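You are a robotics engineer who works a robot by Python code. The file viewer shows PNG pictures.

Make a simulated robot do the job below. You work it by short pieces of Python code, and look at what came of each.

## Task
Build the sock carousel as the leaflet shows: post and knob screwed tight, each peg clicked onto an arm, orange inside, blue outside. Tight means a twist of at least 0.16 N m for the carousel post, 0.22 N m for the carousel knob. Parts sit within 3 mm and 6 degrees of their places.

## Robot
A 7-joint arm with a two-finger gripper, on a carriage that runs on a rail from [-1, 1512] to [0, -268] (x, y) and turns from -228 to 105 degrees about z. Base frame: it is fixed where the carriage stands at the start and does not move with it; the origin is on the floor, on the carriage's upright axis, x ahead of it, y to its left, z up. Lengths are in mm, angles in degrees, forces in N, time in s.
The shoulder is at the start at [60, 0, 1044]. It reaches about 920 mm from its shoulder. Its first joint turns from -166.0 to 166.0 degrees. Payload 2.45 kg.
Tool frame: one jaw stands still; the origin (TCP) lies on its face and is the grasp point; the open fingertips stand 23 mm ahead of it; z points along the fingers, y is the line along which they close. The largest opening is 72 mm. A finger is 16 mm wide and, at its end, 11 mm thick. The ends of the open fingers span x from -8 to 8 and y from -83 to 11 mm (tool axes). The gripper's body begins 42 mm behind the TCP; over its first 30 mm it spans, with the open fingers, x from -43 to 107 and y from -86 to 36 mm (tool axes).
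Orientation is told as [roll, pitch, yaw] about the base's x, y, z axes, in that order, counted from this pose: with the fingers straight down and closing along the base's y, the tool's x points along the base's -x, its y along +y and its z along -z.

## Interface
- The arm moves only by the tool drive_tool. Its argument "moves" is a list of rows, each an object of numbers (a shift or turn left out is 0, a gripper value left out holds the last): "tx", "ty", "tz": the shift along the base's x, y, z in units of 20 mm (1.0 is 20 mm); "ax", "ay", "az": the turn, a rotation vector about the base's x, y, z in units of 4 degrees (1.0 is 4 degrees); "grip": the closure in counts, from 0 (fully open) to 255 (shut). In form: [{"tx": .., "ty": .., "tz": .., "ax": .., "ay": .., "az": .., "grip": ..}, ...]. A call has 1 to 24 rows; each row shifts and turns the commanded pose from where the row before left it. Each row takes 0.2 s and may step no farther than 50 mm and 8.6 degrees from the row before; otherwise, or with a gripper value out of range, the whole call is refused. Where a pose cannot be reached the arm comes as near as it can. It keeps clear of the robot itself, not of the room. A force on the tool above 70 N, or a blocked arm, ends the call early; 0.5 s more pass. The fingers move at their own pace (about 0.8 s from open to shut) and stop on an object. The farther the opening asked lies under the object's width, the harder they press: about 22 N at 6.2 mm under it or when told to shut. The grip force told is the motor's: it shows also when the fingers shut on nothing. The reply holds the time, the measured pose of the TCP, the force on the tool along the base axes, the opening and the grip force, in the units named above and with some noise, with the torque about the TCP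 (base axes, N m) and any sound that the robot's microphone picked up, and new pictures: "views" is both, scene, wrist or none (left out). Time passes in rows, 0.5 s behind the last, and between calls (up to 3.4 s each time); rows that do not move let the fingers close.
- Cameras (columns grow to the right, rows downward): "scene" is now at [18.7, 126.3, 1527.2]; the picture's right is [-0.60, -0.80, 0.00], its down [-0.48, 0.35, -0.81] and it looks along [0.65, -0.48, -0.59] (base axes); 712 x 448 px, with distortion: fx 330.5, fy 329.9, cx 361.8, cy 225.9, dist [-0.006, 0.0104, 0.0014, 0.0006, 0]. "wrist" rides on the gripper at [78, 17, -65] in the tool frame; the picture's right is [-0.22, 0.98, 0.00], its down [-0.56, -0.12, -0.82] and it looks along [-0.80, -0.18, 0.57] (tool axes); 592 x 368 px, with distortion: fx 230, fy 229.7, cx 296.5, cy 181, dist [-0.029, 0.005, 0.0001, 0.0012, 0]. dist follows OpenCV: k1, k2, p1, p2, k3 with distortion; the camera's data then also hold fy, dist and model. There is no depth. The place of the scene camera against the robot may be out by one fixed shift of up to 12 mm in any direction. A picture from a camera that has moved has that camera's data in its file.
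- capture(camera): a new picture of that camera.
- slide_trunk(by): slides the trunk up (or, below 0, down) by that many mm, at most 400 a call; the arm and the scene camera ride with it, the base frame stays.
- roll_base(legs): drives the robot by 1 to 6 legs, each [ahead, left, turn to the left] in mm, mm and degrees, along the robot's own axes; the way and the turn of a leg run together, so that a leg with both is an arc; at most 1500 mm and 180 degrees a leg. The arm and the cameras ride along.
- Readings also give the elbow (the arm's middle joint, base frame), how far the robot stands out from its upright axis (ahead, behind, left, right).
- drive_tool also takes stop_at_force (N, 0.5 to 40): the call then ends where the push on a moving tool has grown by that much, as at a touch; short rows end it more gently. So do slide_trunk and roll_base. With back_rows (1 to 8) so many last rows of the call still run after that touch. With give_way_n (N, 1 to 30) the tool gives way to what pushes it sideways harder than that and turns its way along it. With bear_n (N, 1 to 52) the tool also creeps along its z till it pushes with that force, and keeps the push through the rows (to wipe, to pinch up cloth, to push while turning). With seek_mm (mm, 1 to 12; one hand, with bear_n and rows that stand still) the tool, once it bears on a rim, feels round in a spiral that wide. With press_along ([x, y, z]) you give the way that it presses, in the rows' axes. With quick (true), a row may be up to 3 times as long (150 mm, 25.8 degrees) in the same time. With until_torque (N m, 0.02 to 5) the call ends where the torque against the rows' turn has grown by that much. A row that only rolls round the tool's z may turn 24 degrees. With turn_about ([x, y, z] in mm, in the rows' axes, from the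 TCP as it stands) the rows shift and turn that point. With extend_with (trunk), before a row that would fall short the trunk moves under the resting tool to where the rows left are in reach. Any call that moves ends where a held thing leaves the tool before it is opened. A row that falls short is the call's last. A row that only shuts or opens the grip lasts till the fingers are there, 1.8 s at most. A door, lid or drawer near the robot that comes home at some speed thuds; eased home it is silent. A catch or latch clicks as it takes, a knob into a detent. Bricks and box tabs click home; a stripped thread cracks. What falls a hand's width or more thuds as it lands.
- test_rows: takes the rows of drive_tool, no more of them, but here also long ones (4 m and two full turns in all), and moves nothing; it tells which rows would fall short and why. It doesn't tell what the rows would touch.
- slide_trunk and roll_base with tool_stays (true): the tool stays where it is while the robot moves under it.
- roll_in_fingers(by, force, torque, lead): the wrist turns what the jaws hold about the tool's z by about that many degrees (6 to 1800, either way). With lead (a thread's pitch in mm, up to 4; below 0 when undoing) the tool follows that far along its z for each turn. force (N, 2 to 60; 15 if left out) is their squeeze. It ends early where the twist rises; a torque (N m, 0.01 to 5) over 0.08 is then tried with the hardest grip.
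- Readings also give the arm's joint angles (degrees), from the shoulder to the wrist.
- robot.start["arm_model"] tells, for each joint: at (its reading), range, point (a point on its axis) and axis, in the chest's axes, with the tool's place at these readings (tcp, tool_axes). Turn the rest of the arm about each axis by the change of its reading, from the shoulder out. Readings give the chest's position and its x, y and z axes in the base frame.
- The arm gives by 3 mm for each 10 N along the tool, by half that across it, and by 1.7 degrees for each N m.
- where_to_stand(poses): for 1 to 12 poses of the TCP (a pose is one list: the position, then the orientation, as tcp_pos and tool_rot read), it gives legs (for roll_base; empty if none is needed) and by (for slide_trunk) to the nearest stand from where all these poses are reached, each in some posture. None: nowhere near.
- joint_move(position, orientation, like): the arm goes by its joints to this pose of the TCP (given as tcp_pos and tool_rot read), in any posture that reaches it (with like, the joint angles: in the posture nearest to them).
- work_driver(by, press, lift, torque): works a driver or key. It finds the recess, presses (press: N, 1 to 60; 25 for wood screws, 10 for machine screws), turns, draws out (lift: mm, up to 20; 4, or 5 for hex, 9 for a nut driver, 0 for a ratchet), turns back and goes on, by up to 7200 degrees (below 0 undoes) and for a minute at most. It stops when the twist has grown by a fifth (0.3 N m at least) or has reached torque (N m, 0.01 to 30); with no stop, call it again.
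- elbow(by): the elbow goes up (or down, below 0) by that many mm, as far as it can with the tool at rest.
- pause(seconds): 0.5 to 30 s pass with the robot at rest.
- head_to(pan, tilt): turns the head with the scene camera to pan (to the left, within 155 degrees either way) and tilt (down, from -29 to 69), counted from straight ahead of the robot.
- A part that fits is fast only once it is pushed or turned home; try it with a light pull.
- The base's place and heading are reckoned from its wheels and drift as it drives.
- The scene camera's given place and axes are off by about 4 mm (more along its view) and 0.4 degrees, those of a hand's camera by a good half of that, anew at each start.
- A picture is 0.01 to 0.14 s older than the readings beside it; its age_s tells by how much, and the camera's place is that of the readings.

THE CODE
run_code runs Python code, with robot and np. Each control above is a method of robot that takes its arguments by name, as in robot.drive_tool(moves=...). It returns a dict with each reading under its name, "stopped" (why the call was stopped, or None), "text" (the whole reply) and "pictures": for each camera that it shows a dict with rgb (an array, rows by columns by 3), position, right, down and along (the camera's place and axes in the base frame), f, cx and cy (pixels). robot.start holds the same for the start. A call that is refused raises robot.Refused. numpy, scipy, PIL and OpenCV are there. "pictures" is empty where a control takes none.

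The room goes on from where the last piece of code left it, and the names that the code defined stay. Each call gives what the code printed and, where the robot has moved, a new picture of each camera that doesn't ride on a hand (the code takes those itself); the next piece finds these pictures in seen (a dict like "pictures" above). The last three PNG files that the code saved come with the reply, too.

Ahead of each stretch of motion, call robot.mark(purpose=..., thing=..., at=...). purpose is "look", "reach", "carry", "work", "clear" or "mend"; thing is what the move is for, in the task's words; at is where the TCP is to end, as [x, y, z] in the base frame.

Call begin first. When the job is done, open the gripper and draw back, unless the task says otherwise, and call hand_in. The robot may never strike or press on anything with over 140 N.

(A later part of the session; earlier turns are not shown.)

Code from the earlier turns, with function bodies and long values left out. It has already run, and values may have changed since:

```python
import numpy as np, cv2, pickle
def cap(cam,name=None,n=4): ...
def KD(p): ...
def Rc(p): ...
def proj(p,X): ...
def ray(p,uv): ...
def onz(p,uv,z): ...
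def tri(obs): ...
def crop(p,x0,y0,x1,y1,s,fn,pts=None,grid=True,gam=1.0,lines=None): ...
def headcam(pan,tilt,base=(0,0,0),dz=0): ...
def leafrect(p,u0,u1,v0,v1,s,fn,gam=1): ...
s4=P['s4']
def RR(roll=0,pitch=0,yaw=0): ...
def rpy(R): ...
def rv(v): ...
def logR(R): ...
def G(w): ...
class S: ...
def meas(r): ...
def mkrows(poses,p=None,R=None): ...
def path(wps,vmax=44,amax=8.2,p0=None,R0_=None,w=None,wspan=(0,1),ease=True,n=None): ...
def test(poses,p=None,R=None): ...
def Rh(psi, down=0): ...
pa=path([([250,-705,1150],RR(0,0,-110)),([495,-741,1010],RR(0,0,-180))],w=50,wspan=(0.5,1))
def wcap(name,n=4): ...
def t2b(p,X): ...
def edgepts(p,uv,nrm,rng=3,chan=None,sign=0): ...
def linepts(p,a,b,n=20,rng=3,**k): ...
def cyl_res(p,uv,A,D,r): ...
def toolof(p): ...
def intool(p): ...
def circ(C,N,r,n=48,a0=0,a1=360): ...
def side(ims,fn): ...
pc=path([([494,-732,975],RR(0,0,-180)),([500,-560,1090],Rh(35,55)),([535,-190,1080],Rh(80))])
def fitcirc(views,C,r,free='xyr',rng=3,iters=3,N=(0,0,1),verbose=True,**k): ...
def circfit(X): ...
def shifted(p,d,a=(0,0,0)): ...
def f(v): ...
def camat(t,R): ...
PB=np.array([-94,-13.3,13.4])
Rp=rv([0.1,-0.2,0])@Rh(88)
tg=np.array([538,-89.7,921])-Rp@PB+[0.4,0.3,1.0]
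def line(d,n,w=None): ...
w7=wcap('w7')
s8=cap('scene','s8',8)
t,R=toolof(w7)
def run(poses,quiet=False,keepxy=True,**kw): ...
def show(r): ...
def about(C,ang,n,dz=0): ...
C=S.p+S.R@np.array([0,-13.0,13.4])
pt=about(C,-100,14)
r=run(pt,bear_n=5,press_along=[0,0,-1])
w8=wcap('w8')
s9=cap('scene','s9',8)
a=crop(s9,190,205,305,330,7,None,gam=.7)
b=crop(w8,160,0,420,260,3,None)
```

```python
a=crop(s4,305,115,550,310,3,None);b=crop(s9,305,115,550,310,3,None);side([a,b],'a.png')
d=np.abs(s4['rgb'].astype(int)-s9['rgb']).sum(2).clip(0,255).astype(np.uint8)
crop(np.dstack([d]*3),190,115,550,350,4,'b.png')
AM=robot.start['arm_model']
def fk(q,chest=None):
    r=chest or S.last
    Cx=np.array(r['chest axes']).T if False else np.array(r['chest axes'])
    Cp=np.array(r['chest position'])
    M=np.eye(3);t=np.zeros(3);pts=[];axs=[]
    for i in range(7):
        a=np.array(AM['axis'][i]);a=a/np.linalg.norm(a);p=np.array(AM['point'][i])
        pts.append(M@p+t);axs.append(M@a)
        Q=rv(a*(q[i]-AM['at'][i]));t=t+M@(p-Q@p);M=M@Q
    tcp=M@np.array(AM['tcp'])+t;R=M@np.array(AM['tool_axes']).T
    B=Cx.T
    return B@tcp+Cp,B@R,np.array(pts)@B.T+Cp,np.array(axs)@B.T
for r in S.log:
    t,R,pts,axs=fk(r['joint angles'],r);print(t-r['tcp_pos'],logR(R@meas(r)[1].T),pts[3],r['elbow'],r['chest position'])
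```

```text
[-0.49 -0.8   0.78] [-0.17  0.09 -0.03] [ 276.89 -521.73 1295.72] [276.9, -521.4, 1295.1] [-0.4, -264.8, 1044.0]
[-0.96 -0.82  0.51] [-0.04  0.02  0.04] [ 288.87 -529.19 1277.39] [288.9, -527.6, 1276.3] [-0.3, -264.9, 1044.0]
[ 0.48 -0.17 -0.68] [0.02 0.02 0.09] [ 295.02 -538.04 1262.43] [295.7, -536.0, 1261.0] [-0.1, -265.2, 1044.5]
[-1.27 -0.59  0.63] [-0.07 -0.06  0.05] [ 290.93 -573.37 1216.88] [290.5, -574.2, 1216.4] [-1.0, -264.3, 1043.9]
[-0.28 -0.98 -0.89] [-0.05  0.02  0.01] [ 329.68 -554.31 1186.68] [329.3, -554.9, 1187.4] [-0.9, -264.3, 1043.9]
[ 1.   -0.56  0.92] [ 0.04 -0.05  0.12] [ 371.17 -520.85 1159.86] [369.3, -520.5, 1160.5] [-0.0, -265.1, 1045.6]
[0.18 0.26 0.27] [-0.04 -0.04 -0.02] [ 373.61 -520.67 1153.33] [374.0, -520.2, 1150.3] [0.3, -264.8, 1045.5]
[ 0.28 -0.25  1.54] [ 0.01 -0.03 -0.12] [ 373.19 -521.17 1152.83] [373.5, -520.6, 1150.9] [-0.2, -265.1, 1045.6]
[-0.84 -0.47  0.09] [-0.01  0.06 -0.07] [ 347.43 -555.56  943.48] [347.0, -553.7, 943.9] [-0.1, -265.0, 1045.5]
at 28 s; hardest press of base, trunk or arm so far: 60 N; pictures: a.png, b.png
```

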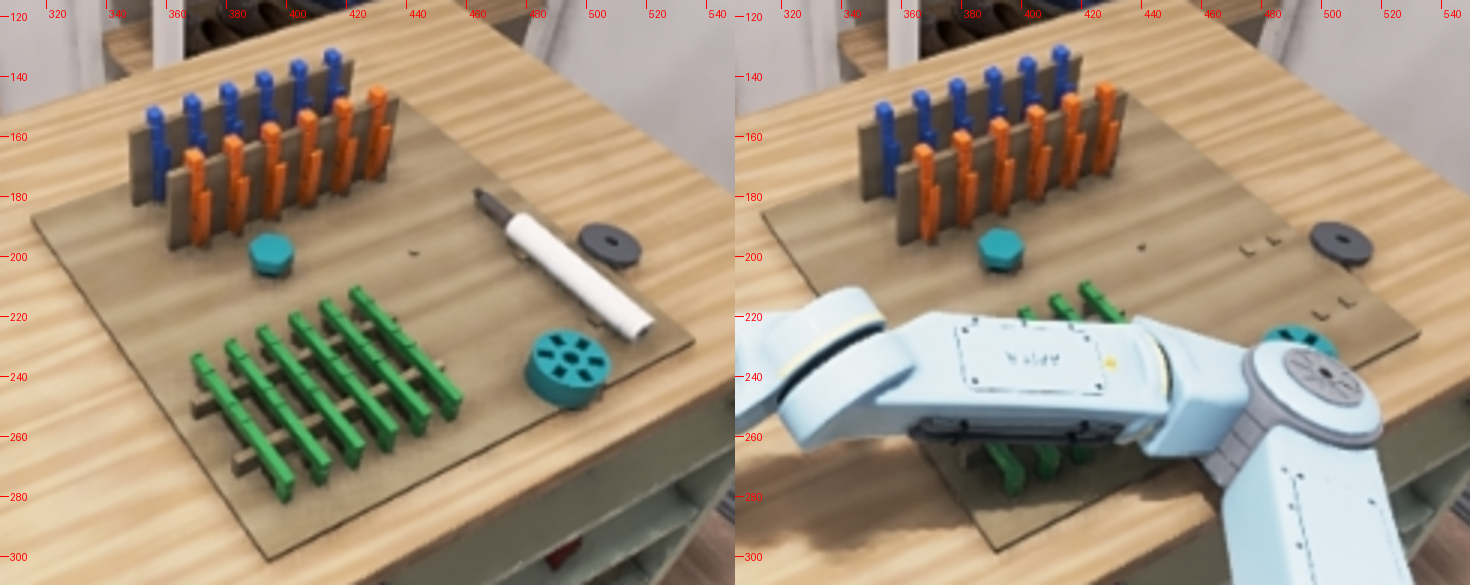

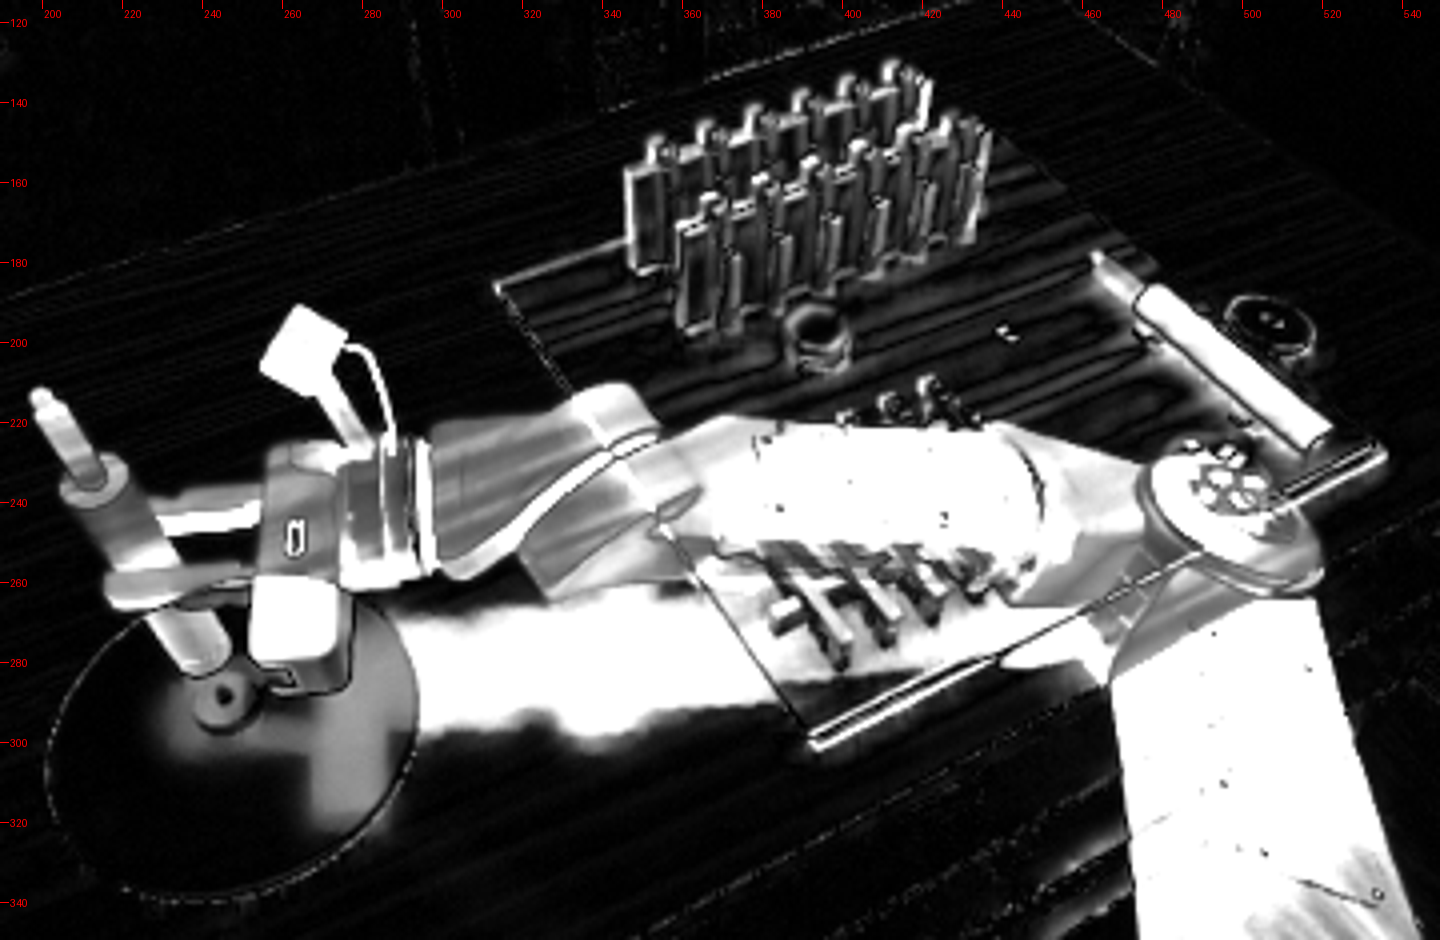

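```python
LIM=np.array(AM['range'])
def simik(q,poses,W=None,k0=0,qr=None,sub=6,lam=0.02,L=300.,chest=None,trace=False):
    q=np.array(q,float);W=np.ones(7) if W is None else np.array(W,float);out=[]
    t,R,_,_=fk(q,chest);prev=(t,R)
    for pz in poses:
        for s in range(1,sub+1):
            tp=prev[0]+(pz[0]-prev[0])*s/sub;tR=rv(logR(pz[1]@prev[1].T)*s/sub)@prev[1]
            for it in range(2):
                t,R,pts,axs=fk(q,chest)
                J=np.vstack([np.cross(axs,t-pts).T/L,axs.T]);e=np.r_[(tp-t)/L,np.radians(logR(tR@R.T))]
                Jw=J*W;Ji=(W[:,None]*Jw.T)@np.linalg.inv(Jw@Jw.T+lam**2*np.eye(6));dq=Ji@e
                if k0: dq+=(np.eye(7)-Ji@J)@(k0*np.radians(qr-q))
                q=np.clip(q+np.degrees(dq),LIM[:,0],LIM[:,1])
        prev=(pz[0],pz[1]);t,R,pts,axs=fk(q,chest);out.append(np.r_[q,pts[3],np.linalg.norm(t-pz[0])])
    return np.array(out)
q0=[87.1,8.5,4.1,104.9,-22.9,78.7,-105.0]
print(simik(q0,pa)[-1],S.log[0]['joint angles'])
print(simik(S.log[2]['joint angles'],pc)[[5,10,-1]],S.log[3]['joint angles'])
print(simik(S.log[7]['joint angles'],pt))
```

```text
[  18.7    46.52    0.75   69.09  -21.94   75.97  113.6   277.08 -522.22 1297.07    0.  ] [18.6, 46.5, 0.3, 68.5, -21.7, 76.4, 113.5]
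[[  31.53   32.32   20.71   90.24   -2.87   60.84   91.98  193.33 -496.49 1369.41    0.  ]
 [  45.55   32.2    48.28  109.71   25.08   55.78   60.44  151.27 -510.86 1375.44    0.  ]
 [  28.34   63.06   70.88  115.82   46.58   45.27   31.13  291.31 -574.63 1218.34    0.  ]] [28.2, 63.0, 70.6, 115.5, 46.5, 45.9, 31.1]
[[  16.75   75.92   70.44  113.55   53.99   31.83   22.37  364.24 -541.44 1131.96    0.  ]
 [  20.42   85.05   79.38  118.39   70.13   14.15   11.59  354.3  -565.86 1073.65    0.01]
 [  21.12  110.32   99.8   122.94   70.03  -22.18   17.78  336.35 -553.01  910.83    0.  ]
 [  19.06  118.    106.28  127.11   58.01  -36.71   31.4   331.36 -529.29  864.57    3.42]
 [  18.    118.    106.35  130.86   44.64  -45.07   46.47  335.72 -524.1   864.6     9.2 ]
 [  16.82  118.    104.62  134.02   33.97  -54.21   60.45  340.28 -517.65  863.62    6.89]
 [  14.75  118.    103.15  136.55   27.52  -65.41   71.46  348.02 -506.69  862.78    4.26]
 [  11.77  118.    102.29  138.36   24.29  -77.93   79.99  358.65 -490.8   862.28    3.09]
 [   8.07  118.    101.93  139.36   23.09  -91.07   87.12  370.77 -470.57  862.07    3.13]
 [   3.88  118.    101.98  139.52   23.26 -104.38   93.61  382.93 -446.94  862.1     4.09]
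 [  -0.56  118.    102.43  138.81   24.54 -117.63   99.93  394.02 -421.04  862.36    6.13]
 [  -5.09  118.    103.34  137.28   26.78 -130.74  106.39  403.33 -393.95  862.89    9.88]
 [  -9.64  118.    104.88  135.01   29.92 -143.77  113.16  410.64 -366.29  863.77   16.76]
 [ -14.29  118.    107.43  132.13   33.55 -156.75  120.08  416.11 -337.66  865.21   29.69]]
at 28 s; hardest press of base, trunk or arm so far: 60 N; pictures: none, as the robot has not moved
```

```python
def simelbow(q,by,chest=None,L=300.):
    q=np.array(q,float);t0,Rq,pts,_=fk(q,chest);z0=pts[3,2];out=[]
    for it in range(600):
        t,R,pts,axs=fk(q,chest);J=np.vstack([np.cross(axs,t-pts).T/L,axs.T]);n=np.linalg.svd(J)[2][-1]
        dz=(fk(q+n*.01,chest)[2][3,2]-pts[3,2])/.01
        if abs(dz)<0.15 or (pts[3,2]-z0-by)*np.sign(by)>=0: break
        e=np.r_[(t0-t)/L,np.radians(logR(Rq@R.T))]
        q=q+n*np.sign(dz*by)*1.0+np.degrees(np.linalg.pinv(J)@e);out.append(np.r_[q,pts[3]])
    return np.array(out)
qn=S.last['joint angles']
eo=simelbow(qn,600);print(eo[::15],eo[-1])
def postpose(psi,zb=914,down=0):
    R=Rh(psi,down);return (np.array([539,-88.3,zb])-R@PB,R)
for zt in (1300,1350,1400):
    i=np.argmin(np.abs(eo[:,9]-zt));q=eo[i,:7]
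    for psi0 in (67,):
        pp=path([postpose(psi0,930)],vmax=20)+[postpose(psi0)]+[postpose(p) for p in np.arange(psi0-8,-70,-8)]
        print(zt,psi0);print(simik(q,pp)[3::2])
```

```text
[[  20.19  105.43  102.78  124.6    68.36  -23.02   19.48  347.43 -555.56  943.48]
 [  21.1   100.78   98.9   124.6    59.27  -17.34   27.92  347.76 -565.05  973.89]
 [  21.54   97.58   96.33  124.6    49.27  -13.86   37.68  347.89 -569.62  995.12]
 [  21.75   95.31   94.53  124.6    38.98  -11.76   47.98  347.92 -571.91 1010.25]
 [  21.87   93.55   93.16  124.59   28.63  -10.49   58.52  347.92 -573.14 1021.89]
 [  21.94   92.09   92.02  124.59   18.27   -9.76   69.19  347.9  -573.81 1031.59]
 [  21.97   90.77   90.99  124.59    7.96   -9.41   79.95  347.87 -574.13 1040.29]
 [  21.98   89.5    90.01  124.59   -2.29   -9.39   90.78  347.83 -574.21 1048.64]
 [  21.97   88.19   88.99  124.58  -12.43   -9.7   101.7   347.77 -574.05 1057.2 ]
 [  21.93   86.74   87.87  124.58  -22.42  -10.39  112.71  347.69 -573.58 1066.59]
 [  21.85   85.03   86.54  124.58  -32.16  -11.59  123.85  347.57 -572.66 1077.65]
 [  21.68   82.84   84.81  124.58  -41.41  -13.56  135.14  347.39 -570.87 1091.71]
 [  21.34   79.8    82.39  124.58  -49.71  -16.81  146.54  347.09 -567.31 1110.97]
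 [  20.61   75.46   78.82  124.58  -56.07  -22.03  157.66  346.53 -559.98 1138.2 ]
 [  19.17   69.8    73.88  124.58  -59.4   -29.4   167.64  345.58 -546.22 1173.26]
 [  16.83   63.6    67.85  124.58  -59.87  -38.    175.97  344.23 -525.29 1210.73]
 [  13.52   57.57   61.04  124.58  -58.51  -46.92  183.02  342.58 -498.59 1245.45]
 [   9.25   52.13   53.56  124.58  -56.13  -55.67  189.25  340.76 -468.08 1275.03]
 [   4.07   47.48   45.47  124.58  -53.18  -64.03  194.93  338.87 -435.62 1298.72]
 [  -1.92   43.74   36.87  124.58  -49.88  -71.89  200.25  336.99 -402.75 1316.65]
 [  -8.54   40.91   27.88  124.58  -46.38  -79.27  205.31  335.17 -370.47 1329.46]
 [ -15.59   38.96   18.65  124.58  -42.71  -86.23  210.23  333.44 -339.2  1337.93]
 [ -22.87   37.83    9.32  124.58  -38.83  -92.91  215.14  331.78 -308.96 1342.75]] [ -24.83   37.66    6.84  124.58  -37.76  -94.66  216.47  331.35 -301.05 1343.49]
1300 67
[[  16.18   70.52   66.99  127.26  -39.99  -41.07  159.43  359.43 -532.67 1166.89    0.  ]
 [  11.4    67.5    64.85  134.76   -8.47  -65.83  149.26  372.99 -502.81 1185.88    0.  ]
 [   5.99   71.34   68.48  138.94   17.74  -92.87  146.46  398.5  -475.14 1162.2     0.  ]
 [  -0.13   81.1    76.1   138.99   41.91 -124.61  149.69  428.67 -442.01 1099.3     0.  ]
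 [  -7.02  102.91   91.61  134.88   61.83 -164.    153.9   438.17 -392.62  955.98    3.45]
 [ -21.19  118.    113.65  127.98   32.81 -164.    123.23  420.59 -295.4   868.65   58.92]
 [ -34.06  118.    127.1   120.1    10.05 -164.    111.51  416.19 -217.6   875.48  121.35]
 [ -44.26  118.    139.47  110.18   -7.78 -164.    107.66  401.59 -159.13  880.78  142.  ]
 [ -53.37  118.    147.     98.15  -22.19 -164.    109.67  379.14 -108.65  883.43  141.04]]
1350 67
[[  16.17   70.5    66.98  127.26  -40.    -41.09  159.45  359.43 -532.62 1166.96    0.  ]
 [  11.4    67.49   64.84  134.76   -8.47  -65.84  149.27  372.99 -502.77 1185.93    0.  ]
 [   5.98   71.33   68.47  138.94   17.74  -92.87  146.48  398.5  -475.11 1162.26    0.  ]
 [  -0.14   81.09   76.09  138.99   41.91 -124.61  149.7   428.67 -441.99 1099.37    0.  ]
 [  -7.02  102.91   91.61  134.88   61.84 -164.    153.91  438.18 -392.63  956.02    3.48]
 [ -21.19  118.    113.65  127.98   32.82 -164.    123.23  420.59 -295.4   868.65   58.92]
 [ -34.06  118.    127.1   120.1    10.05 -164.    111.51  416.19 -217.6   875.48  121.35]
 [ -44.26  118.    139.47  110.18   -7.78 -164.    107.66  401.59 -159.13  880.78  142.  ]
 [ -53.37  118.    147.     98.15  -22.19 -164.    109.67  379.14 -108.65  883.43  141.04]]
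1400 67
[[  16.17   70.5    66.98  127.26  -40.    -41.09  159.45  359.43 -532.62 1166.96    0.  ]
 [  11.4    67.49   64.84  134.76   -8.47  -65.84  149.27  372.99 -502.77 1185.93    0.  ]
 [   5.98   71.33   68.47  138.94   17.74  -92.87  146.48  398.5  -475.11 1162.26    0.  ]
 [  -0.14   81.09   76.09  138.99   41.91 -124.61  149.7   428.67 -441.99 1099.37    0.  ]
 [  -7.02  102.91   91.61  134.88   61.84 -164.    153.91  438.18 -392.63  956.02    3.48]
 [ -21.19  118.    113.65  127.98   32.82 -164.    123.23  420.59 -295.4   868.65   58.92]
 [ -34.06  118.    127.1   120.1    10.05 -164.    111.51  416.19 -217.6   875.48  121.35]
 [ -44.26  118.    139.47  110.18   -7.78 -164.    107.66  401.59 -159.13  880.78  142.  ]
 [ -53.37  118.    147.     98.15  -22.19 -164.    109.67  379.14 -108.65  883.43  141.04]]
at 28 s; hardest press of base, trunk or arm so far: 60 N; pictures: none, as the robot has not moved
```

```python
def solve(pose,q,chest=None,n=60):
    q=np.array(q,float)
    for it in range(n):
        t,R,pts,axs=fk(q,chest);J=np.vstack([np.cross(axs,t-pts).T/300,axs.T]);e=np.r_[(pose[0]-t)/300,np.radians(logR(pose[1]@R.T))]
        if np.linalg.norm(e)<1e-5: return q
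        dq=np.degrees(J.T@np.linalg.solve(J@J.T+1e-3*np.eye(6),e));q=q+dq*min(1,15/np.abs(dq).max())
    return None
def solve3(pose,q,j3,chest=None):
    q=np.array(q,float);q[2]=j3;idx=[0,1,3,4,5,6]
    for it in range(80):
        t,R,pts,axs=fk(q,chest);J=np.vstack([np.cross(axs,t-pts).T/300,axs.T])[:,idx];e=np.r_[(pose[0]-t)/300,np.radians(logR(pose[1]@R.T))]
        if np.linalg.norm(e)<1e-5:
            q[4:]=(q[4:]+180)%360-180;return q
        dq=np.degrees(np.linalg.solve(J.T@J+1e-4*np.eye(6),J.T@e));q[idx]+=dq*min(1,15/np.abs(dq).max())
    return None
for psi0 in (90,70,40):
  for j3 in (30,10,-10):
    for br in ([0,40,0,120,60,90,60],[0,40,0,120,-60,-90,-150]):
        q=solve3(postpose(psi0),br,j3)
        if q is None: continue
        o=simik(q,[postpose(p) for p in np.arange(psi0-8,psi0-161,-8)],sub=2)
        print(psi0,j3,q.round(0),fk(q)[2][3].round(0));print('     ',o[[4,9,14,19]].round(0).astype(int).tolist())
```

```text
90 30 [ -7.  53.  30. 107.  56.  82.   3.] [ 382. -392. 1264.]
      [[-9, 46, 32, 132, 112, 83, -35, 360, -373, 1302, 0], [-26, 46, 35, 139, 154, 118, -64, 369, -274, 1303, 0], [-36, 55, 46, 122, 164, 161, -99, 393, -212, 1257, 9], [-64, 57, 17, 92, 164, 164, -125, 334, -69, 1238, 136]]
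90 30 [  -7.   53.   30.  107.  -78.  -82. -130.] [ 382. -392. 1264.]
      [[-6, 48, 36, 132, -22, -80, -171, 361, -389, 1295, 0], [-21, 50, 43, 139, 53, -120, -169, 383, -304, 1285, 0], [-43, 50, 35, 122, 118, -141, -148, 365, -179, 1282, 0], [-61, 54, 14, 93, 161, -145, -151, 338, -88, 1253, 0]]
90 10 [-21.  49.  10. 107.  57. 100.  -6.] [ 383. -321. 1284.]
      [[-27, 42, 9, 132, 107, 97, -29, 351, -288, 1324, 0], [-42, 41, 16, 139, 160, 112, -47, 336, -206, 1326, 0], [-36, 55, 46, 122, 164, 160, -98, 392, -211, 1257, 11], [-64, 57, 17, 92, 164, 164, -125, 334, -69, 1238, 136]]
90 10 [ -21.   49.   10.  107.  -62. -100. -124.] [ 383. -321. 1284.]
      [[-22, 42, 15, 132, -16, -94, -154, 354, -308, 1321, 0], [-30, 45, 30, 139, 53, -117, -161, 361, -258, 1310, 0], [-49, 47, 27, 122, 114, -130, -153, 345, -156, 1296, 0], [-64, 54, 9, 93, 159, -139, -156, 327, -76, 1256, 0]]
90 -10 [-35.  49. -10. 107.  55. 118. -15.] [ 381. -252. 1284.]
      [[-47, 42, -15, 132, 102, 112, -24, 340, -200, 1320, 0], [-61, 40, -7, 139, 164, 106, -29, 297, -133, 1330, 3], [-37, 54, 45, 122, 164, 158, -96, 389, -208, 1260, 18], [-64, 57, 17, 92, 164, 164, -125, 334, -69, 1238, 136]]
90 -10 [ -35.   49.  -10.  107.  -45. -118. -115.] [ 381. -252. 1284.]
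      [[-40, 42, -8, 132, -8, -107, -138, 344, -229, 1324, 0], [-51, 40, 5, 139, 53, -110, -148, 319, -173, 1331, 0], [-65, 44, 7, 122, 107, -109, -160, 294, -99, 1312, 0], [-74, 53, -5, 93, 155, -124, -169, 296, -42, 1257, 0]]
70 30 [ -6.  49.  30. 121.  84.  76. -14.] [ 365. -390. 1289.]
      [[-17, 46, 32, 138, 134, 100, -52, 364, -328, 1307, 0], [-33, 49, 40, 133, 164, 134, -75, 376, -233, 1288, 18], [-46, 55, 38, 109, 164, 164, -110, 376, -155, 1253, 62], [-101, 98, -64, 52, 164, 164, -172, 198, 81, 969, 366]]
70 30 [  -6.   49.   30.  121.  -53.  -76. -151.] [ 365. -390. 1289.]
      [[-15, 47, 35, 138, 15, -99, -172, 367, -340, 1301, 0], [-30, 51, 43, 133, 91, -138, -155, 385, -247, 1278, 0], [-53, 51, 26, 109, 140, -141, -149, 350, -130, 1273, 0], [-76, 60, -13, 77, 164, -143, -164, 306, -21, 1214, 62]]
70 10 [-22.  45.  10. 121.  81.  93. -16.] [ 364. -316. 1308.]
      [[-33, 41, 13, 138, 133, 105, -41, 345, -255, 1328, 0], [-39, 46, 33, 134, 164, 128, -66, 357, -207, 1303, 40], [-46, 55, 38, 109, 164, 164, -110, 376, -155, 1253, 62], [-101, 98, -64, 52, 164, 164, -172, 198, 81, 969, 366]]
70 10 [ -22.   45.   10.  121.  -43.  -93. -140.] [ 364. -316. 1308.]
      [[-25, 43, 22, 138, 17, -103, -162, 354, -288, 1321, 0], [-40, 46, 31, 133, 87, -127, -155, 357, -205, 1304, 0], [-58, 50, 20, 109, 136, -133, -155, 334, -113, 1281, 0], [-76, 61, -15, 77, 164, -141, -166, 304, -18, 1213, 61]]
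70 -10 [-37.  45. -10. 121.  78. 110. -19.] [ 361. -245. 1308.]
      [[-51, 41, -9, 138, 132, 109, -29, 323, -180, 1329, 0], [-52, 42, 18, 136, 164, 118, -51, 320, -158, 1323, 74], [-46, 55, 38, 109, 164, 164, -110, 376, -155, 1253, 62], [-101, 98, -64, 52, 164, 164, -172, 198, 81, 969, 366]]
70 -10 [ -37.   45.  -10.  121.  -31. -110. -128.] [ 361. -245. 1308.]
      [[-43, 40, 0, 138, 21, -107, -146, 333, -212, 1331, 0], [-58, 41, 9, 133, 82, -110, -153, 306, -136, 1325, 0], [-69, 48, 4, 109, 131, -116, -165, 295, -72, 1289, 0], [-79, 62, -20, 77, 164, -136, -172, 293, -6, 1208, 60]]
40 30 [-14.  45.  30. 136. 123.  92. -44.] [ 360. -345. 1309.]
      [[-32, 47, 34, 137, 164, 124, -66, 366, -242, 1302, 2], [-40, 55, 43, 116, 164, 164, -106, 388, -187, 1253, 30], [-78, 62, -3, 81, 164, 164, -140, 291, 0, 1201, 192], [164, 51, -73, 132, 164, -68, -172, -258, -194, 1290, 481]]
40 30 [ -14.   45.   30.  136.   -3.  -92. -169.] [ 360. -345. 1309.]
      [[-25, 51, 45, 137, 72, -131, -163, 388, -280, 1278, 0], [-48, 50, 31, 116, 129, -141, -148, 357, -153, 1279, 0], [-67, 56, 4, 85, 164, -145, -155, 328, -61, 1239, 25], [-92, 118, -128, 54, 164, -164, -172, 240, 28, 876, 352]]
40 10 [-30.  41.  10. 136. 119. 101. -35.] [ 347. -271. 1327.]
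      [[-44, 42, 20, 137, 164, 117, -52, 337, -194, 1321, 26], [-40, 55, 43, 116, 164, 164, -106, 388, -187, 1253, 30], [-78, 62, -3, 81, 164, 164, -140, 291, 0, 1201, 192], [164, 51, -73, 132, 164, -68, -172, -258, -194, 1290, 481]]
40 10 [ -30.   41.   10.  136.    2. -101. -153.] [ 347. -271. 1327.]
      [[-41, 43, 23, 137, 70, -118, -155, 343, -203, 1318, 0], [-58, 47, 18, 116, 123, -124, -157, 324, -117, 1295, 0], [-71, 56, -2, 85, 164, -138, -162, 315, -47, 1239, 17], [-92, 118, -128, 54, 164, -164, -172, 240, 28, 876, 352]]
40 -10 [-47.  41. -10. 136. 117. 109. -28.] [ 333. -200. 1327.]
      [[-57, 40, 4, 138, 164, 109, -38, 304, -143, 1330, 46], [-40, 55, 43, 116, 164, 164, -106, 388, -187, 1253, 30], [-78, 62, -3, 81, 164, 164, -140, 291, 0, 1201, 192], [164, 51, -73, 132, 164, -68, -172, -258, -194, 1290, 481]]
40 -10 [ -47.   41.  -10.  136.    7. -109. -137.] [ 333. -200. 1327.]
      [[-60, 40, 0, 137, 67, -106, -148, 298, -133, 1330, 0], [-72, 46, -1, 116, 118, -106, -165, 278, -70, 1302, 0], [-77, 57, -13, 85, 164, -128, -172, 292, -22, 1235, 12], [-92, 118, -128, 54, 164, -164, -172, 240, 28, 876, 352]]
at 28 s; hardest press of base, trunk or arm so far: 60 N; pictures: none, as the robot has not moved
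```

```python
for psi0 in (110,120):
  for j3 in (40,30,20):
        q=solve3(postpose(psi0),[0,40,0,120,60,90,60],j3)
        o=simik(q,[postpose(p) for p in np.arange(psi0-8,psi0-129,-8)],sub=2)
        print(psi0,j3,q.round(0),fk(q)[2][3].round(0));print('     ',o[[4,9,13,15]].round(0).astype(int).tolist())
tgt=postpose(115,945);qt=solve3(tgt,[0,40,0,120,60,90,60],25);print(qt)
for s in np.linspace(0,1,11):
    q=np.array(qn)+(qt-qn)*s;t,R,pts,_=fk(q);print((t+R@PB).round(0),R[:,0],pts[3].round(0),pts[5].round(0))
```

```text
110 40 [-5. 62. 40. 92. 27. 90. 18.] [ 407. -407. 1213.]
      [[3, 54, 43, 121, 86, 63, -13, 365, -442, 1262, 0], [-8, 51, 44, 138, 136, 96, -60, 375, -375, 1282, 0], [-26, 51, 44, 136, 160, 132, -78, 386, -270, 1280, 0], [-33, 53, 45, 129, 164, 147, -87, 389, -233, 1269, 10]]
110 30 [-11.  58.  30.  92.  30.  98.  11.] [ 406. -375. 1232.]
      [[-7, 48, 29, 121, 84, 77, -14, 365, -386, 1291, 0], [-18, 45, 31, 138, 134, 100, -51, 363, -323, 1309, 0], [-33, 47, 35, 136, 164, 126, -67, 367, -239, 1300, 7], [-33, 52, 44, 129, 164, 145, -85, 386, -229, 1272, 17]]
110 20 [-17.  56.  20.  92.  32. 106.   4.] [ 406. -342. 1244.]
      [[-17, 45, 16, 121, 82, 89, -16, 364, -337, 1305, 0], [-28, 42, 19, 138, 133, 103, -44, 351, -275, 1324, 0], [-39, 44, 27, 136, 164, 121, -59, 350, -211, 1313, 23], [-35, 51, 43, 129, 164, 143, -82, 382, -224, 1277, 24]]
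120 40 [ -9.  64.  40.  84.  15. 101.  19.] [ 420. -389. 1195.]
      [[0, 54, 40, 114, 69, 68, -1, 372, -431, 1259, 0], [-5, 50, 42, 136, 126, 85, -50, 367, -392, 1286, 0], [-22, 50, 42, 139, 153, 122, -72, 383, -297, 1285, 0], [-30, 51, 43, 134, 164, 136, -78, 383, -249, 1281, 3]]
120 30 [-14.  61.  30.  84.  18. 109.  11.] [ 419. -359. 1213.]
      [[-10, 49, 25, 114, 70, 82, -6, 373, -376, 1285, 0], [-16, 44, 27, 136, 122, 93, -42, 358, -334, 1313, 0], [-31, 45, 31, 139, 158, 118, -60, 362, -254, 1309, 0], [-34, 48, 37, 134, 164, 131, -71, 370, -229, 1295, 21]]
120 20 [-19.  59.  20.  84.  20. 117.   3.] [ 417. -329. 1225.]
      [[-20, 47, 12, 114, 69, 94, -10, 373, -327, 1297, 0], [-28, 41, 13, 136, 120, 100, -36, 349, -281, 1326, 0], [-41, 42, 19, 139, 162, 114, -50, 340, -211, 1324, 0], [-40, 45, 31, 134, 164, 126, -63, 354, -206, 1307, 38]]
[-15.18  55.01  25.    87.98  25.49 108.87   8.83]
[539. -89. 954.] [-0.11  0.04  0.99] [ 347. -556.  943.] [ 466. -270. 1048.]
[536. -49. 936.] [-0.1   0.    0.99] [ 368. -541.  974.] [ 482. -239. 1025.]
[532. -20. 916.] [-0.1  -0.03  0.99] [ 386. -524. 1004.] [ 495. -216. 1002.]
[527.  -1. 897.] [-0.09 -0.05  0.99] [ 401. -504. 1035.] [ 508. -201.  980.]
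[522.   7. 880.] [-0.09 -0.07  0.99] [ 413. -484. 1066.] [ 522. -194.  961.]
[520.   5. 868.] [-0.08 -0.07  0.99] [ 421. -462. 1097.] [ 538. -195.  949.]
[520.  -5. 863.] [-0.08 -0.08  0.99] [ 425. -439. 1128.] [ 555. -202.  945.]
[523. -21. 867.] [-0.06 -0.07  1.  ] [ 425. -416. 1159.] [ 575. -214.  951.]
[527. -42. 881.] [-0.05 -0.05  1.  ] [ 421. -393. 1190.] [ 596. -228.  968.]
[533. -65. 907.] [-0.02 -0.03  1.  ] [ 413. -371. 1220.] [ 616. -244.  998.]
[539. -88. 945.] [-0. -0.  1.] [ 401. -350. 1250.] [ 634. -259. 1039.]
at 28 s; hardest press of base, trunk or arm so far: 60 N; pictures: none, as the robot has not moved
```

```python
pm=path([postpose(90,958),postpose(115,935)],vmax=15,amax=6)
o=simik(qn,pm);print(o)
eo=simelbow(o[-1,:7],200);print(eo[::6])
```

```text
[[  20.83  100.45   99.06  122.49   75.65  -15.35   11.64  349.35 -564.36  977.94    0.  ]
 [  20.25   78.02   80.78  118.58   69.12   17.16   13.5   350.72 -559.95 1123.84    0.  ]
 [  17.69   71.21   73.83  114.59   56.84   30.76   22.98  354.09 -539.62 1166.28    0.  ]
 [  15.26   68.17   69.56  110.6    47.7    40.69   29.25  359.34 -523.28 1184.11    0.  ]
 [  12.99   66.84   66.62  106.67   39.96   49.24   33.69  365.75 -509.87 1191.31    0.  ]
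 [  10.76   66.72   64.64  102.59   32.46   57.01   36.15  373.77 -498.09 1190.98    0.  ]
 [   8.47   67.42   63.18   98.44   25.52   64.39   37.62  383.19 -486.66 1185.54    0.  ]
 [   6.13   68.65   62.14   94.24   18.92   71.58   38.31  393.32 -475.02 1176.69    0.  ]
 [   3.76   70.24   61.45   90.02   12.53   78.72   38.35  403.57 -462.86 1165.64    0.  ]
 [   2.57   71.11   61.23   87.92    9.38   82.29   38.14  408.59 -456.53 1159.58    0.  ]]
[[   2.38   70.78   60.69   87.92    9.8    82.61   37.6   408.59 -456.53 1159.58]
 [   1.14   68.84   57.4    87.92   12.22   84.63   34.44  408.43 -448.28 1171.04]
 [  -0.23   66.98   54.04   87.92   14.44   86.8    31.33  408.24 -439.36 1181.9 ]
 [  -1.72   65.21   50.61   87.92   16.46   89.12   28.27  407.98 -429.82 1192.11]
 [  -3.34   63.54   47.1    87.92   18.29   91.57   25.27  407.68 -419.75 1201.63]
 [  -5.07   61.98   43.54   87.92   19.93   94.13   22.34  407.33 -409.23 1210.4 ]
 [  -6.91   60.54   39.92   87.92   21.38   96.78   19.46  406.94 -398.34 1218.41]
 [  -8.85   59.22   36.26   87.93   22.64   99.53   16.63  406.51 -387.16 1225.63]
 [ -10.87   58.04   32.56   87.93   23.71  102.35   13.86  406.04 -375.76 1232.06]
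 [ -12.97   56.99   28.83   87.93   24.62  105.23   11.12  405.55 -364.21 1237.71]
 [ -15.13   56.07   25.1    87.93   25.34  108.18    8.42  405.03 -352.58 1242.6 ]
 [ -17.33   55.29   21.35   87.93   25.9   111.19    5.73  404.48 -340.93 1246.75]
 [ -19.56   54.65   17.62   87.93   26.29  114.25    3.06  403.92 -329.3  1250.17]
 [ -21.81   54.13   13.91   87.93   26.51  117.37    0.38  403.34 -317.75 1252.9 ]
 [ -24.05   53.74   10.24   87.93   26.57  120.54   -2.31  402.75 -306.31 1254.97]
 [ -26.29   53.47    6.62   87.93   26.44  123.77   -5.03  402.15 -295.05 1256.41]]
at 28 s; hardest press of base, trunk or arm so far: 60 N; pictures: none, as the robot has not moved
```

```python
robot.mark(purpose='mend',thing='carousel post',at=pm[-1][0].round().tolist())
r=run(pm[:3]);print(r['elbow'])
if r['elbow'][2]>1100 and r['joint angles'][5]>10 and not r['stopped']:
    print(simik(r['joint angles'],pm[3:])[-1])
    r=run(pm[3:]);print(r['elbow'])
    r=robot.elbow(by=55);show(r);print(r['elbow']);S.last=r
s10=cap('scene','s10',8)
a=crop(s4,305,115,550,310,3,None);b=crop(s10,305,115,550,310,3,None);side([a,b],'a.png')
```

```text
clock 29.5 | tcp_po [545.5, -103.4, 1053.1] | tool_r [81.6, 86.4, -18.5] | force [0.0, 0.1, -1.3] | torque [-0.03, -0.03, -0.02] | grip_w 24.4 | grip_f 21.9 | joint  [18.0, 106.2, 106.3, 114.9, 123.4, -29.8, -27.6]
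   > joints allow a turn about the tool's z of: [240.0, -150.0]
   > the forearm leant on something, up to 50 N
   > hardest press of base, trunk or arm so far: 60 N
   > stops so far: 1
   err [-2.05 -1.5   1.32] [-0.51 -0.61 -0.46]
[357.4, -543.6, 943.6]
at 30 s; hardest press of base, trunk or arm so far: 60 N; pictures: scene, a.png
```

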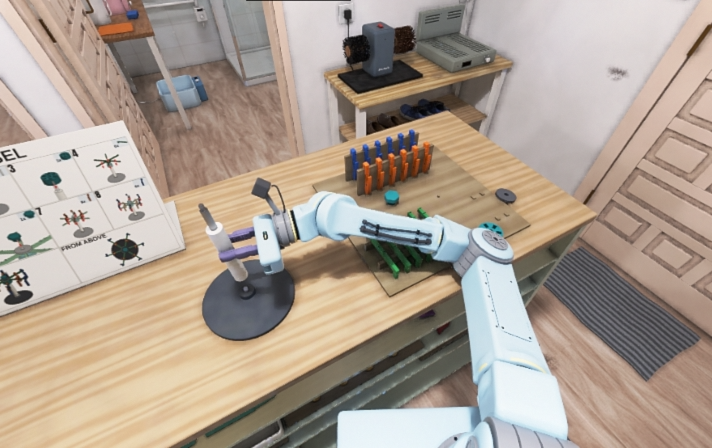

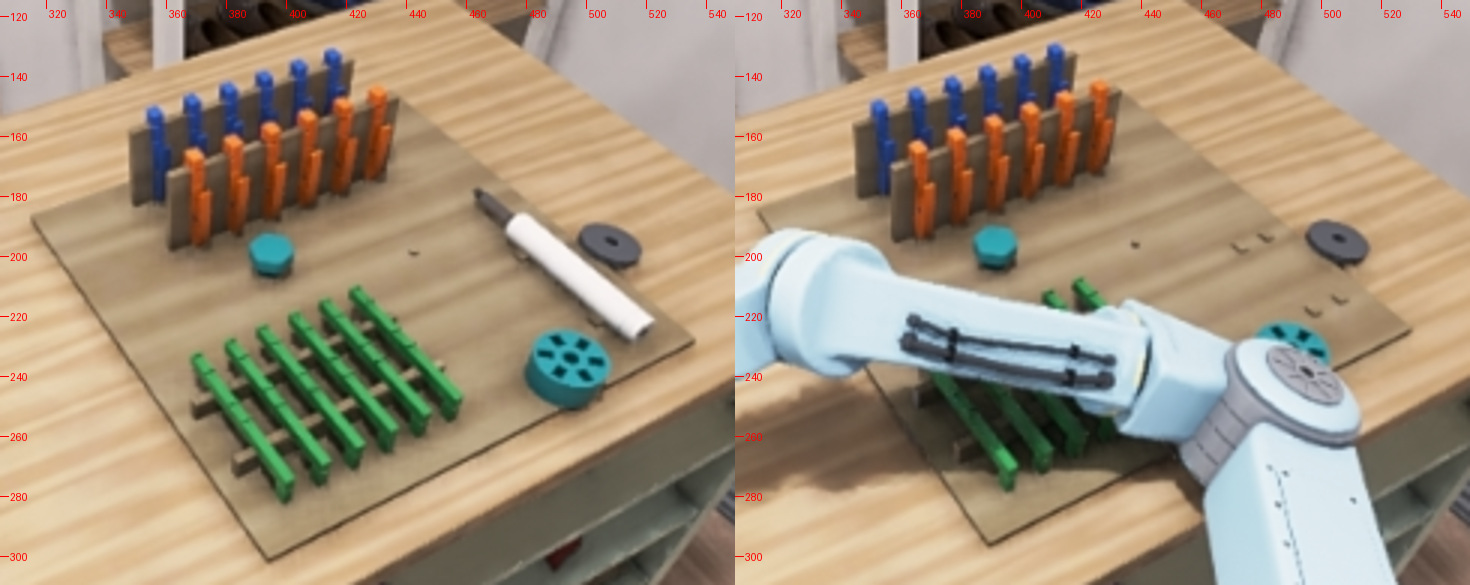

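```python
r=robot.slide_trunk(by=58);show(r);print(r['elbow'],r['chest position'],r['trunk travel left (down, up)']);S.last=r
S.p,S.R=meas(r)
qn=np.array(r['joint angles'])
eo=simelbow(qn,600);print(eo[::15])
for zb in (980,1010):
  tgt=postpose(115,zb);qt=solve3(tgt,[0,40,0,120,60,90,60],25);print(qt)
  for s in np.linspace(0,1,11):
    q=np.array(qn)+(qt-qn)*s;t,R,pts,_=fk(q);print((t+R@PB).round(0),t.round(0),R[:,0],pts[3].round(0),pts[5].round(0))
```

```text
clock 30.9 | tcp_po [546.8, -100.4, 1110.4] | tool_r [84.4, 87.1, -15.1] | force [0.2, 0.0, -1.4] | torque [-0.01, -0.02, 0.01] | grip_w 24.4 | grip_f 21.7 | joint  [17.7, 106.2, 106.4, 114.7, 124.1, -30.0, -27.7]
   > the forearm leant on something, up to 55 N
   > hardest press of base, trunk or arm so far: 60 N
   > stops so far: 1
[358.0, -541.6, 998.9] [-0.5, -264.5, 1100.2] [-586.0, 4.0]
[[  17.81  105.86  106.06  114.7   124.58  -29.55  -28.26  357.3  -542.82  997.44]
 [  18.96  101.29  101.66  114.7   132.74  -23.9   -37.43  356.95 -553.3  1026.73]
 [  19.6    97.75   98.42  114.7   142.17  -20.13  -47.33  356.62 -559.08 1049.77]
 [  19.95   94.97   95.93  114.7   152.25  -17.72  -57.5   356.33 -562.21 1067.96]
 [  20.15   92.67   93.89  114.69  162.67  -16.26  -67.73  356.06 -563.88 1083.03]
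 [  20.25   90.64   92.11  114.69  173.3   -15.47  -77.93  355.81 -564.67 1096.31]
 [  20.29   88.73   90.44  114.69  184.07  -15.23  -88.06  355.56 -564.84 1108.75]
 [  20.28   86.82   88.76  114.69  194.96  -15.5   -98.04  355.3  -564.46 1121.16]
 [  20.2    84.78   86.97  114.68  205.97  -16.31 -107.82  355.01 -563.45 1134.29]
 [  20.04   82.47   84.92  114.68  217.11  -17.81 -117.26  354.66 -561.58 1149.07]
 [  19.73   79.68   82.42  114.68  228.35  -20.24 -126.11  354.22 -558.27 1166.71]
 [  19.14   76.15   79.16  114.68  239.57  -24.01 -133.93  353.63 -552.46 1188.76]
 [  18.07   71.68   74.84  114.68  250.39  -29.53 -139.98  352.83 -542.36 1216.34]
 [  16.23   66.39   69.31  114.68  260.21  -36.78 -143.59  351.78 -526.25 1248.25]
 [  13.48   60.84   62.76  114.68  268.71  -45.1  -144.84  350.59 -504.   1280.67]
 [   9.77   55.57   55.42  114.67  276.05  -53.78 -144.37  349.34 -477.02 1310.03]
 [   5.16   50.92   47.46  114.68  282.55  -62.36 -142.78  348.12 -447.15 1334.55]
 [  -0.26   47.08   38.98  114.68  288.48  -70.63 -140.49  346.98 -416.01 1353.76]
 [  -6.33   44.09   30.12  114.68  294.04  -78.51 -137.72  345.94 -384.78 1367.93]
 [ -12.85   41.96   21.03  114.68  299.39  -86.04 -134.59  345.   -354.14 1377.66]
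 [ -19.63   40.64   11.84  114.68  304.68  -93.31 -131.12  344.17 -324.32 1383.56]]
[-15.15  57.11  25.    87.74  25.14 107.77   7.91]
[ 540.  -88. 1014.] [ 546. -102. 1108.] [-0.05  0.02  1.  ] [ 357. -543.  997.] [ 516. -281. 1110.]
[565. -55. 991.] [ 573.  -69. 1085.] [-0.02  0.02  1.  ] [ 377. -528. 1026.] [ 527. -245. 1087.]
[587. -29. 970.] [ 593.  -46. 1064.] [-0.03  0.    1.  ] [ 393. -512. 1055.] [ 535. -218. 1064.]
[603. -10. 955.] [ 604.  -29. 1049.] [-0.07 -0.02  1.  ] [ 407. -493. 1085.] [ 543. -200. 1041.]
[612.   3. 945.] [ 609.  -19. 1038.] [-0.12 -0.05  0.99] [ 417. -474. 1114.] [ 551. -191. 1022.]
[614.   9. 940.] [ 606.  -16. 1032.] [-0.18 -0.09  0.98] [ 425. -453. 1144.] [ 561. -190. 1007.]
[607.   9. 939.] [ 598.  -19. 1030.] [-0.21 -0.13  0.97] [ 429. -432. 1173.] [ 573. -196. 1001.]
[593.  -0. 941.] [ 587.  -28. 1032.] [-0.2  -0.16  0.97] [ 429. -411. 1203.] [ 587. -208. 1003.]
[575. -20. 947.] [ 575.  -45. 1039.] [-0.16 -0.15  0.98] [ 426. -390. 1233.] [ 603. -223. 1016.]
[556. -50. 958.] [ 565.  -68. 1052.] [-0.09 -0.1   0.99] [ 419. -370. 1262.] [ 619. -241. 1039.]
[539. -88. 980.] [ 557.  -95. 1074.] [0. 0. 1.] [ 408. -351. 1291.] [ 634. -259. 1074.]
[-15.14  53.99  25.    87.89  25.53 109.58   9.36]
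[ 540.  -88. 1014.] [ 546. -102. 1108.] [-0.05  0.02  1.  ] [ 357. -543.  997.] [ 516. -281. 1110.]
[565. -55. 992.] [ 573.  -69. 1087.] [-0.02  0.02  1.  ] [ 377. -529. 1028.] [ 527. -245. 1089.]
[587. -29. 974.] [ 593.  -46. 1068.] [-0.03  0.    1.  ] [ 394. -512. 1060.] [ 535. -218. 1067.]
[604. -10. 961.] [ 605.  -30. 1055.] [-0.07 -0.02  1.  ] [ 407. -494. 1091.] [ 543. -200. 1047.]
[614.   2. 954.] [ 610.  -20. 1047.] [-0.13 -0.06  0.99] [ 417. -474. 1123.] [ 552. -191. 1030.]
[615.   9. 952.] [ 608.  -17. 1044.] [-0.18 -0.1   0.98] [ 423. -453. 1155.] [ 563. -191. 1018.]
[608.   9. 954.] [ 600.  -20. 1046.] [-0.21 -0.14  0.97] [ 426. -431. 1186.] [ 575. -197. 1015.]
[595.  -1. 960.] [ 589.  -30. 1051.] [-0.2  -0.16  0.97] [ 425. -410. 1218.] [ 590. -209. 1021.]
[577. -20. 969.] [ 576.  -46. 1061.] [-0.16 -0.16  0.97] [ 420. -388. 1249.] [ 605. -224. 1037.]
[557. -50. 985.] [ 566.  -69. 1078.] [-0.09 -0.1   0.99] [ 411. -368. 1280.] [ 621. -241. 1065.]
[ 539.  -88. 1010.] [ 557.  -95. 1104.] [ 0. -0.  1.] [ 397. -349. 1311.] [ 634. -259. 1104.]
at 31 s; hardest press of base, trunk or arm so far: 60 N; pictures: scene
```

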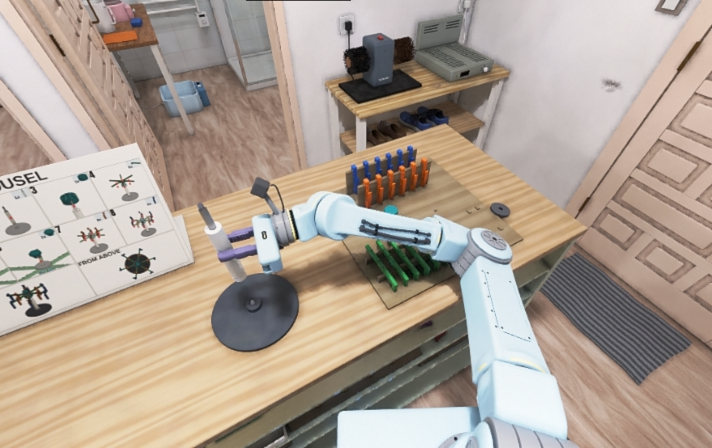

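```python
tgt=postpose(115,1010);qt=solve3(tgt,[0,40,0,120,60,90,60],25)
assert np.allclose(RR(0,90,-65),tgt[1],atol=1e-6)
r=robot.joint_move(position=tgt[0].tolist(),orientation=[0,90,-65],like=qt.tolist());show(r);print(r['elbow'],r['chest position']);S.last=r
S.p,S.R=tgt[0].copy(),tgt[1]
print(meas(r)[0]-S.p,logR(meas(r)[1]@S.R.T))
w9=wcap('w9');s11=cap('scene','s11',8)
crop(s11,335,135,540,320,5,'a.png');crop(w9,0,0,592,368,2,'b.png')
pp=path([postpose(115,921)],vmax=30)+[postpose(115)]+[postpose(p) for p in np.arange(115-8,-10,-8)]
print(simik(r['joint angles'],pp))
```

```text
clock 36.0 | tcp_po [557.7, -94.5, 1104.3] | tool_r [52.6, 89.6, -12.5] | force [0.2, 0.1, -0.9] | torque [-0.01, -0.03, 0.0] | grip_w 24.4 | grip_f 22.1 | joint  [-15.0, 54.1, 25.0, 88.1, 25.6, 109.1, 9.1]
   > hardest press of base, trunk or arm so far: 60 N
   > stops so far: 1
[398.0, -347.7, 1312.3] [0.4, -265.2, 1102.3]
[0.98 0.32 0.3 ] [-0.09 -0.39 -0.1 ]
[[ -15.27   55.61   24.86   88.07   25.48  108.51    8.37  404.05 -349.78 1302.89    0.  ]
 [ -15.55   58.68   24.4    87.71   25.14  107.15    6.69  414.35 -350.4  1283.52    0.  ]
 [ -15.85   61.87   23.94   86.94   24.74  105.95    5.14  424.   -350.68 1262.8     0.  ]
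 [ -16.     63.51   23.71   86.41   24.52  105.42    4.42  428.52 -350.67 1251.95    0.  ]
 [ -16.08   64.3    23.61   86.13   24.4   105.19    4.1   430.57 -350.64 1246.72    0.  ]
 [ -15.12   61.87   22.09   92.47   34.5    98.82    2.11  423.2  -356.53 1262.41    0.  ]
 [ -14.24   59.71   21.14   98.67   44.55   93.38   -0.99  416.04 -361.39 1276.16    0.  ]
 [ -13.48   57.86   20.71  104.67   54.73   89.     -5.23  409.42 -365.12 1287.92    0.  ]
 [ -12.89   56.31   20.7   110.44   65.12   85.89  -10.63  403.69 -367.47 1297.62    0.  ]
 [ -12.6    55.1    21.04  115.9    75.65   84.36  -17.12  399.22 -367.96 1305.23    0.  ]
 [ -12.73   54.22   21.62  120.98   86.1    84.69  -24.47  396.34 -366.03 1310.75    0.  ]
 [ -13.37   53.69   22.44  125.6    96.14   87.01  -32.28  395.25 -361.23 1314.16    0.  ]
 [ -14.55   53.51   23.5   129.63  105.51   91.26  -40.14  395.94 -353.35 1315.45    0.  ]
 [ -16.29   53.67   24.83  132.96  114.05   97.19  -47.67  398.15 -342.2  1314.77    0.  ]
 [ -18.62   54.09   26.34  135.47  121.75  104.46  -54.57  401.29 -327.48 1312.57    0.  ]
 [ -21.56   54.63   27.87  137.03  128.79  112.55  -60.56  404.41 -308.87 1309.64    0.  ]
 [ -25.03   55.16   29.24  137.57  135.59  120.7   -65.39  406.41 -286.85 1306.79    0.  ]
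 [ -28.71   55.64   30.52  137.05  142.55  128.1   -69.06  406.76 -263.47 1304.18    0.  ]
 [ -32.15   56.17   31.89  135.51  149.75  134.36  -71.97  405.9  -241.42 1301.28    0.  ]
 [ -35.15   56.82   33.33  133.02  156.86  139.62  -74.6   404.55 -222.   1297.7     0.  ]]
at 36 s; hardest press of base, trunk or arm so far: 60 N; pictures: scene, a.png, b.png
```

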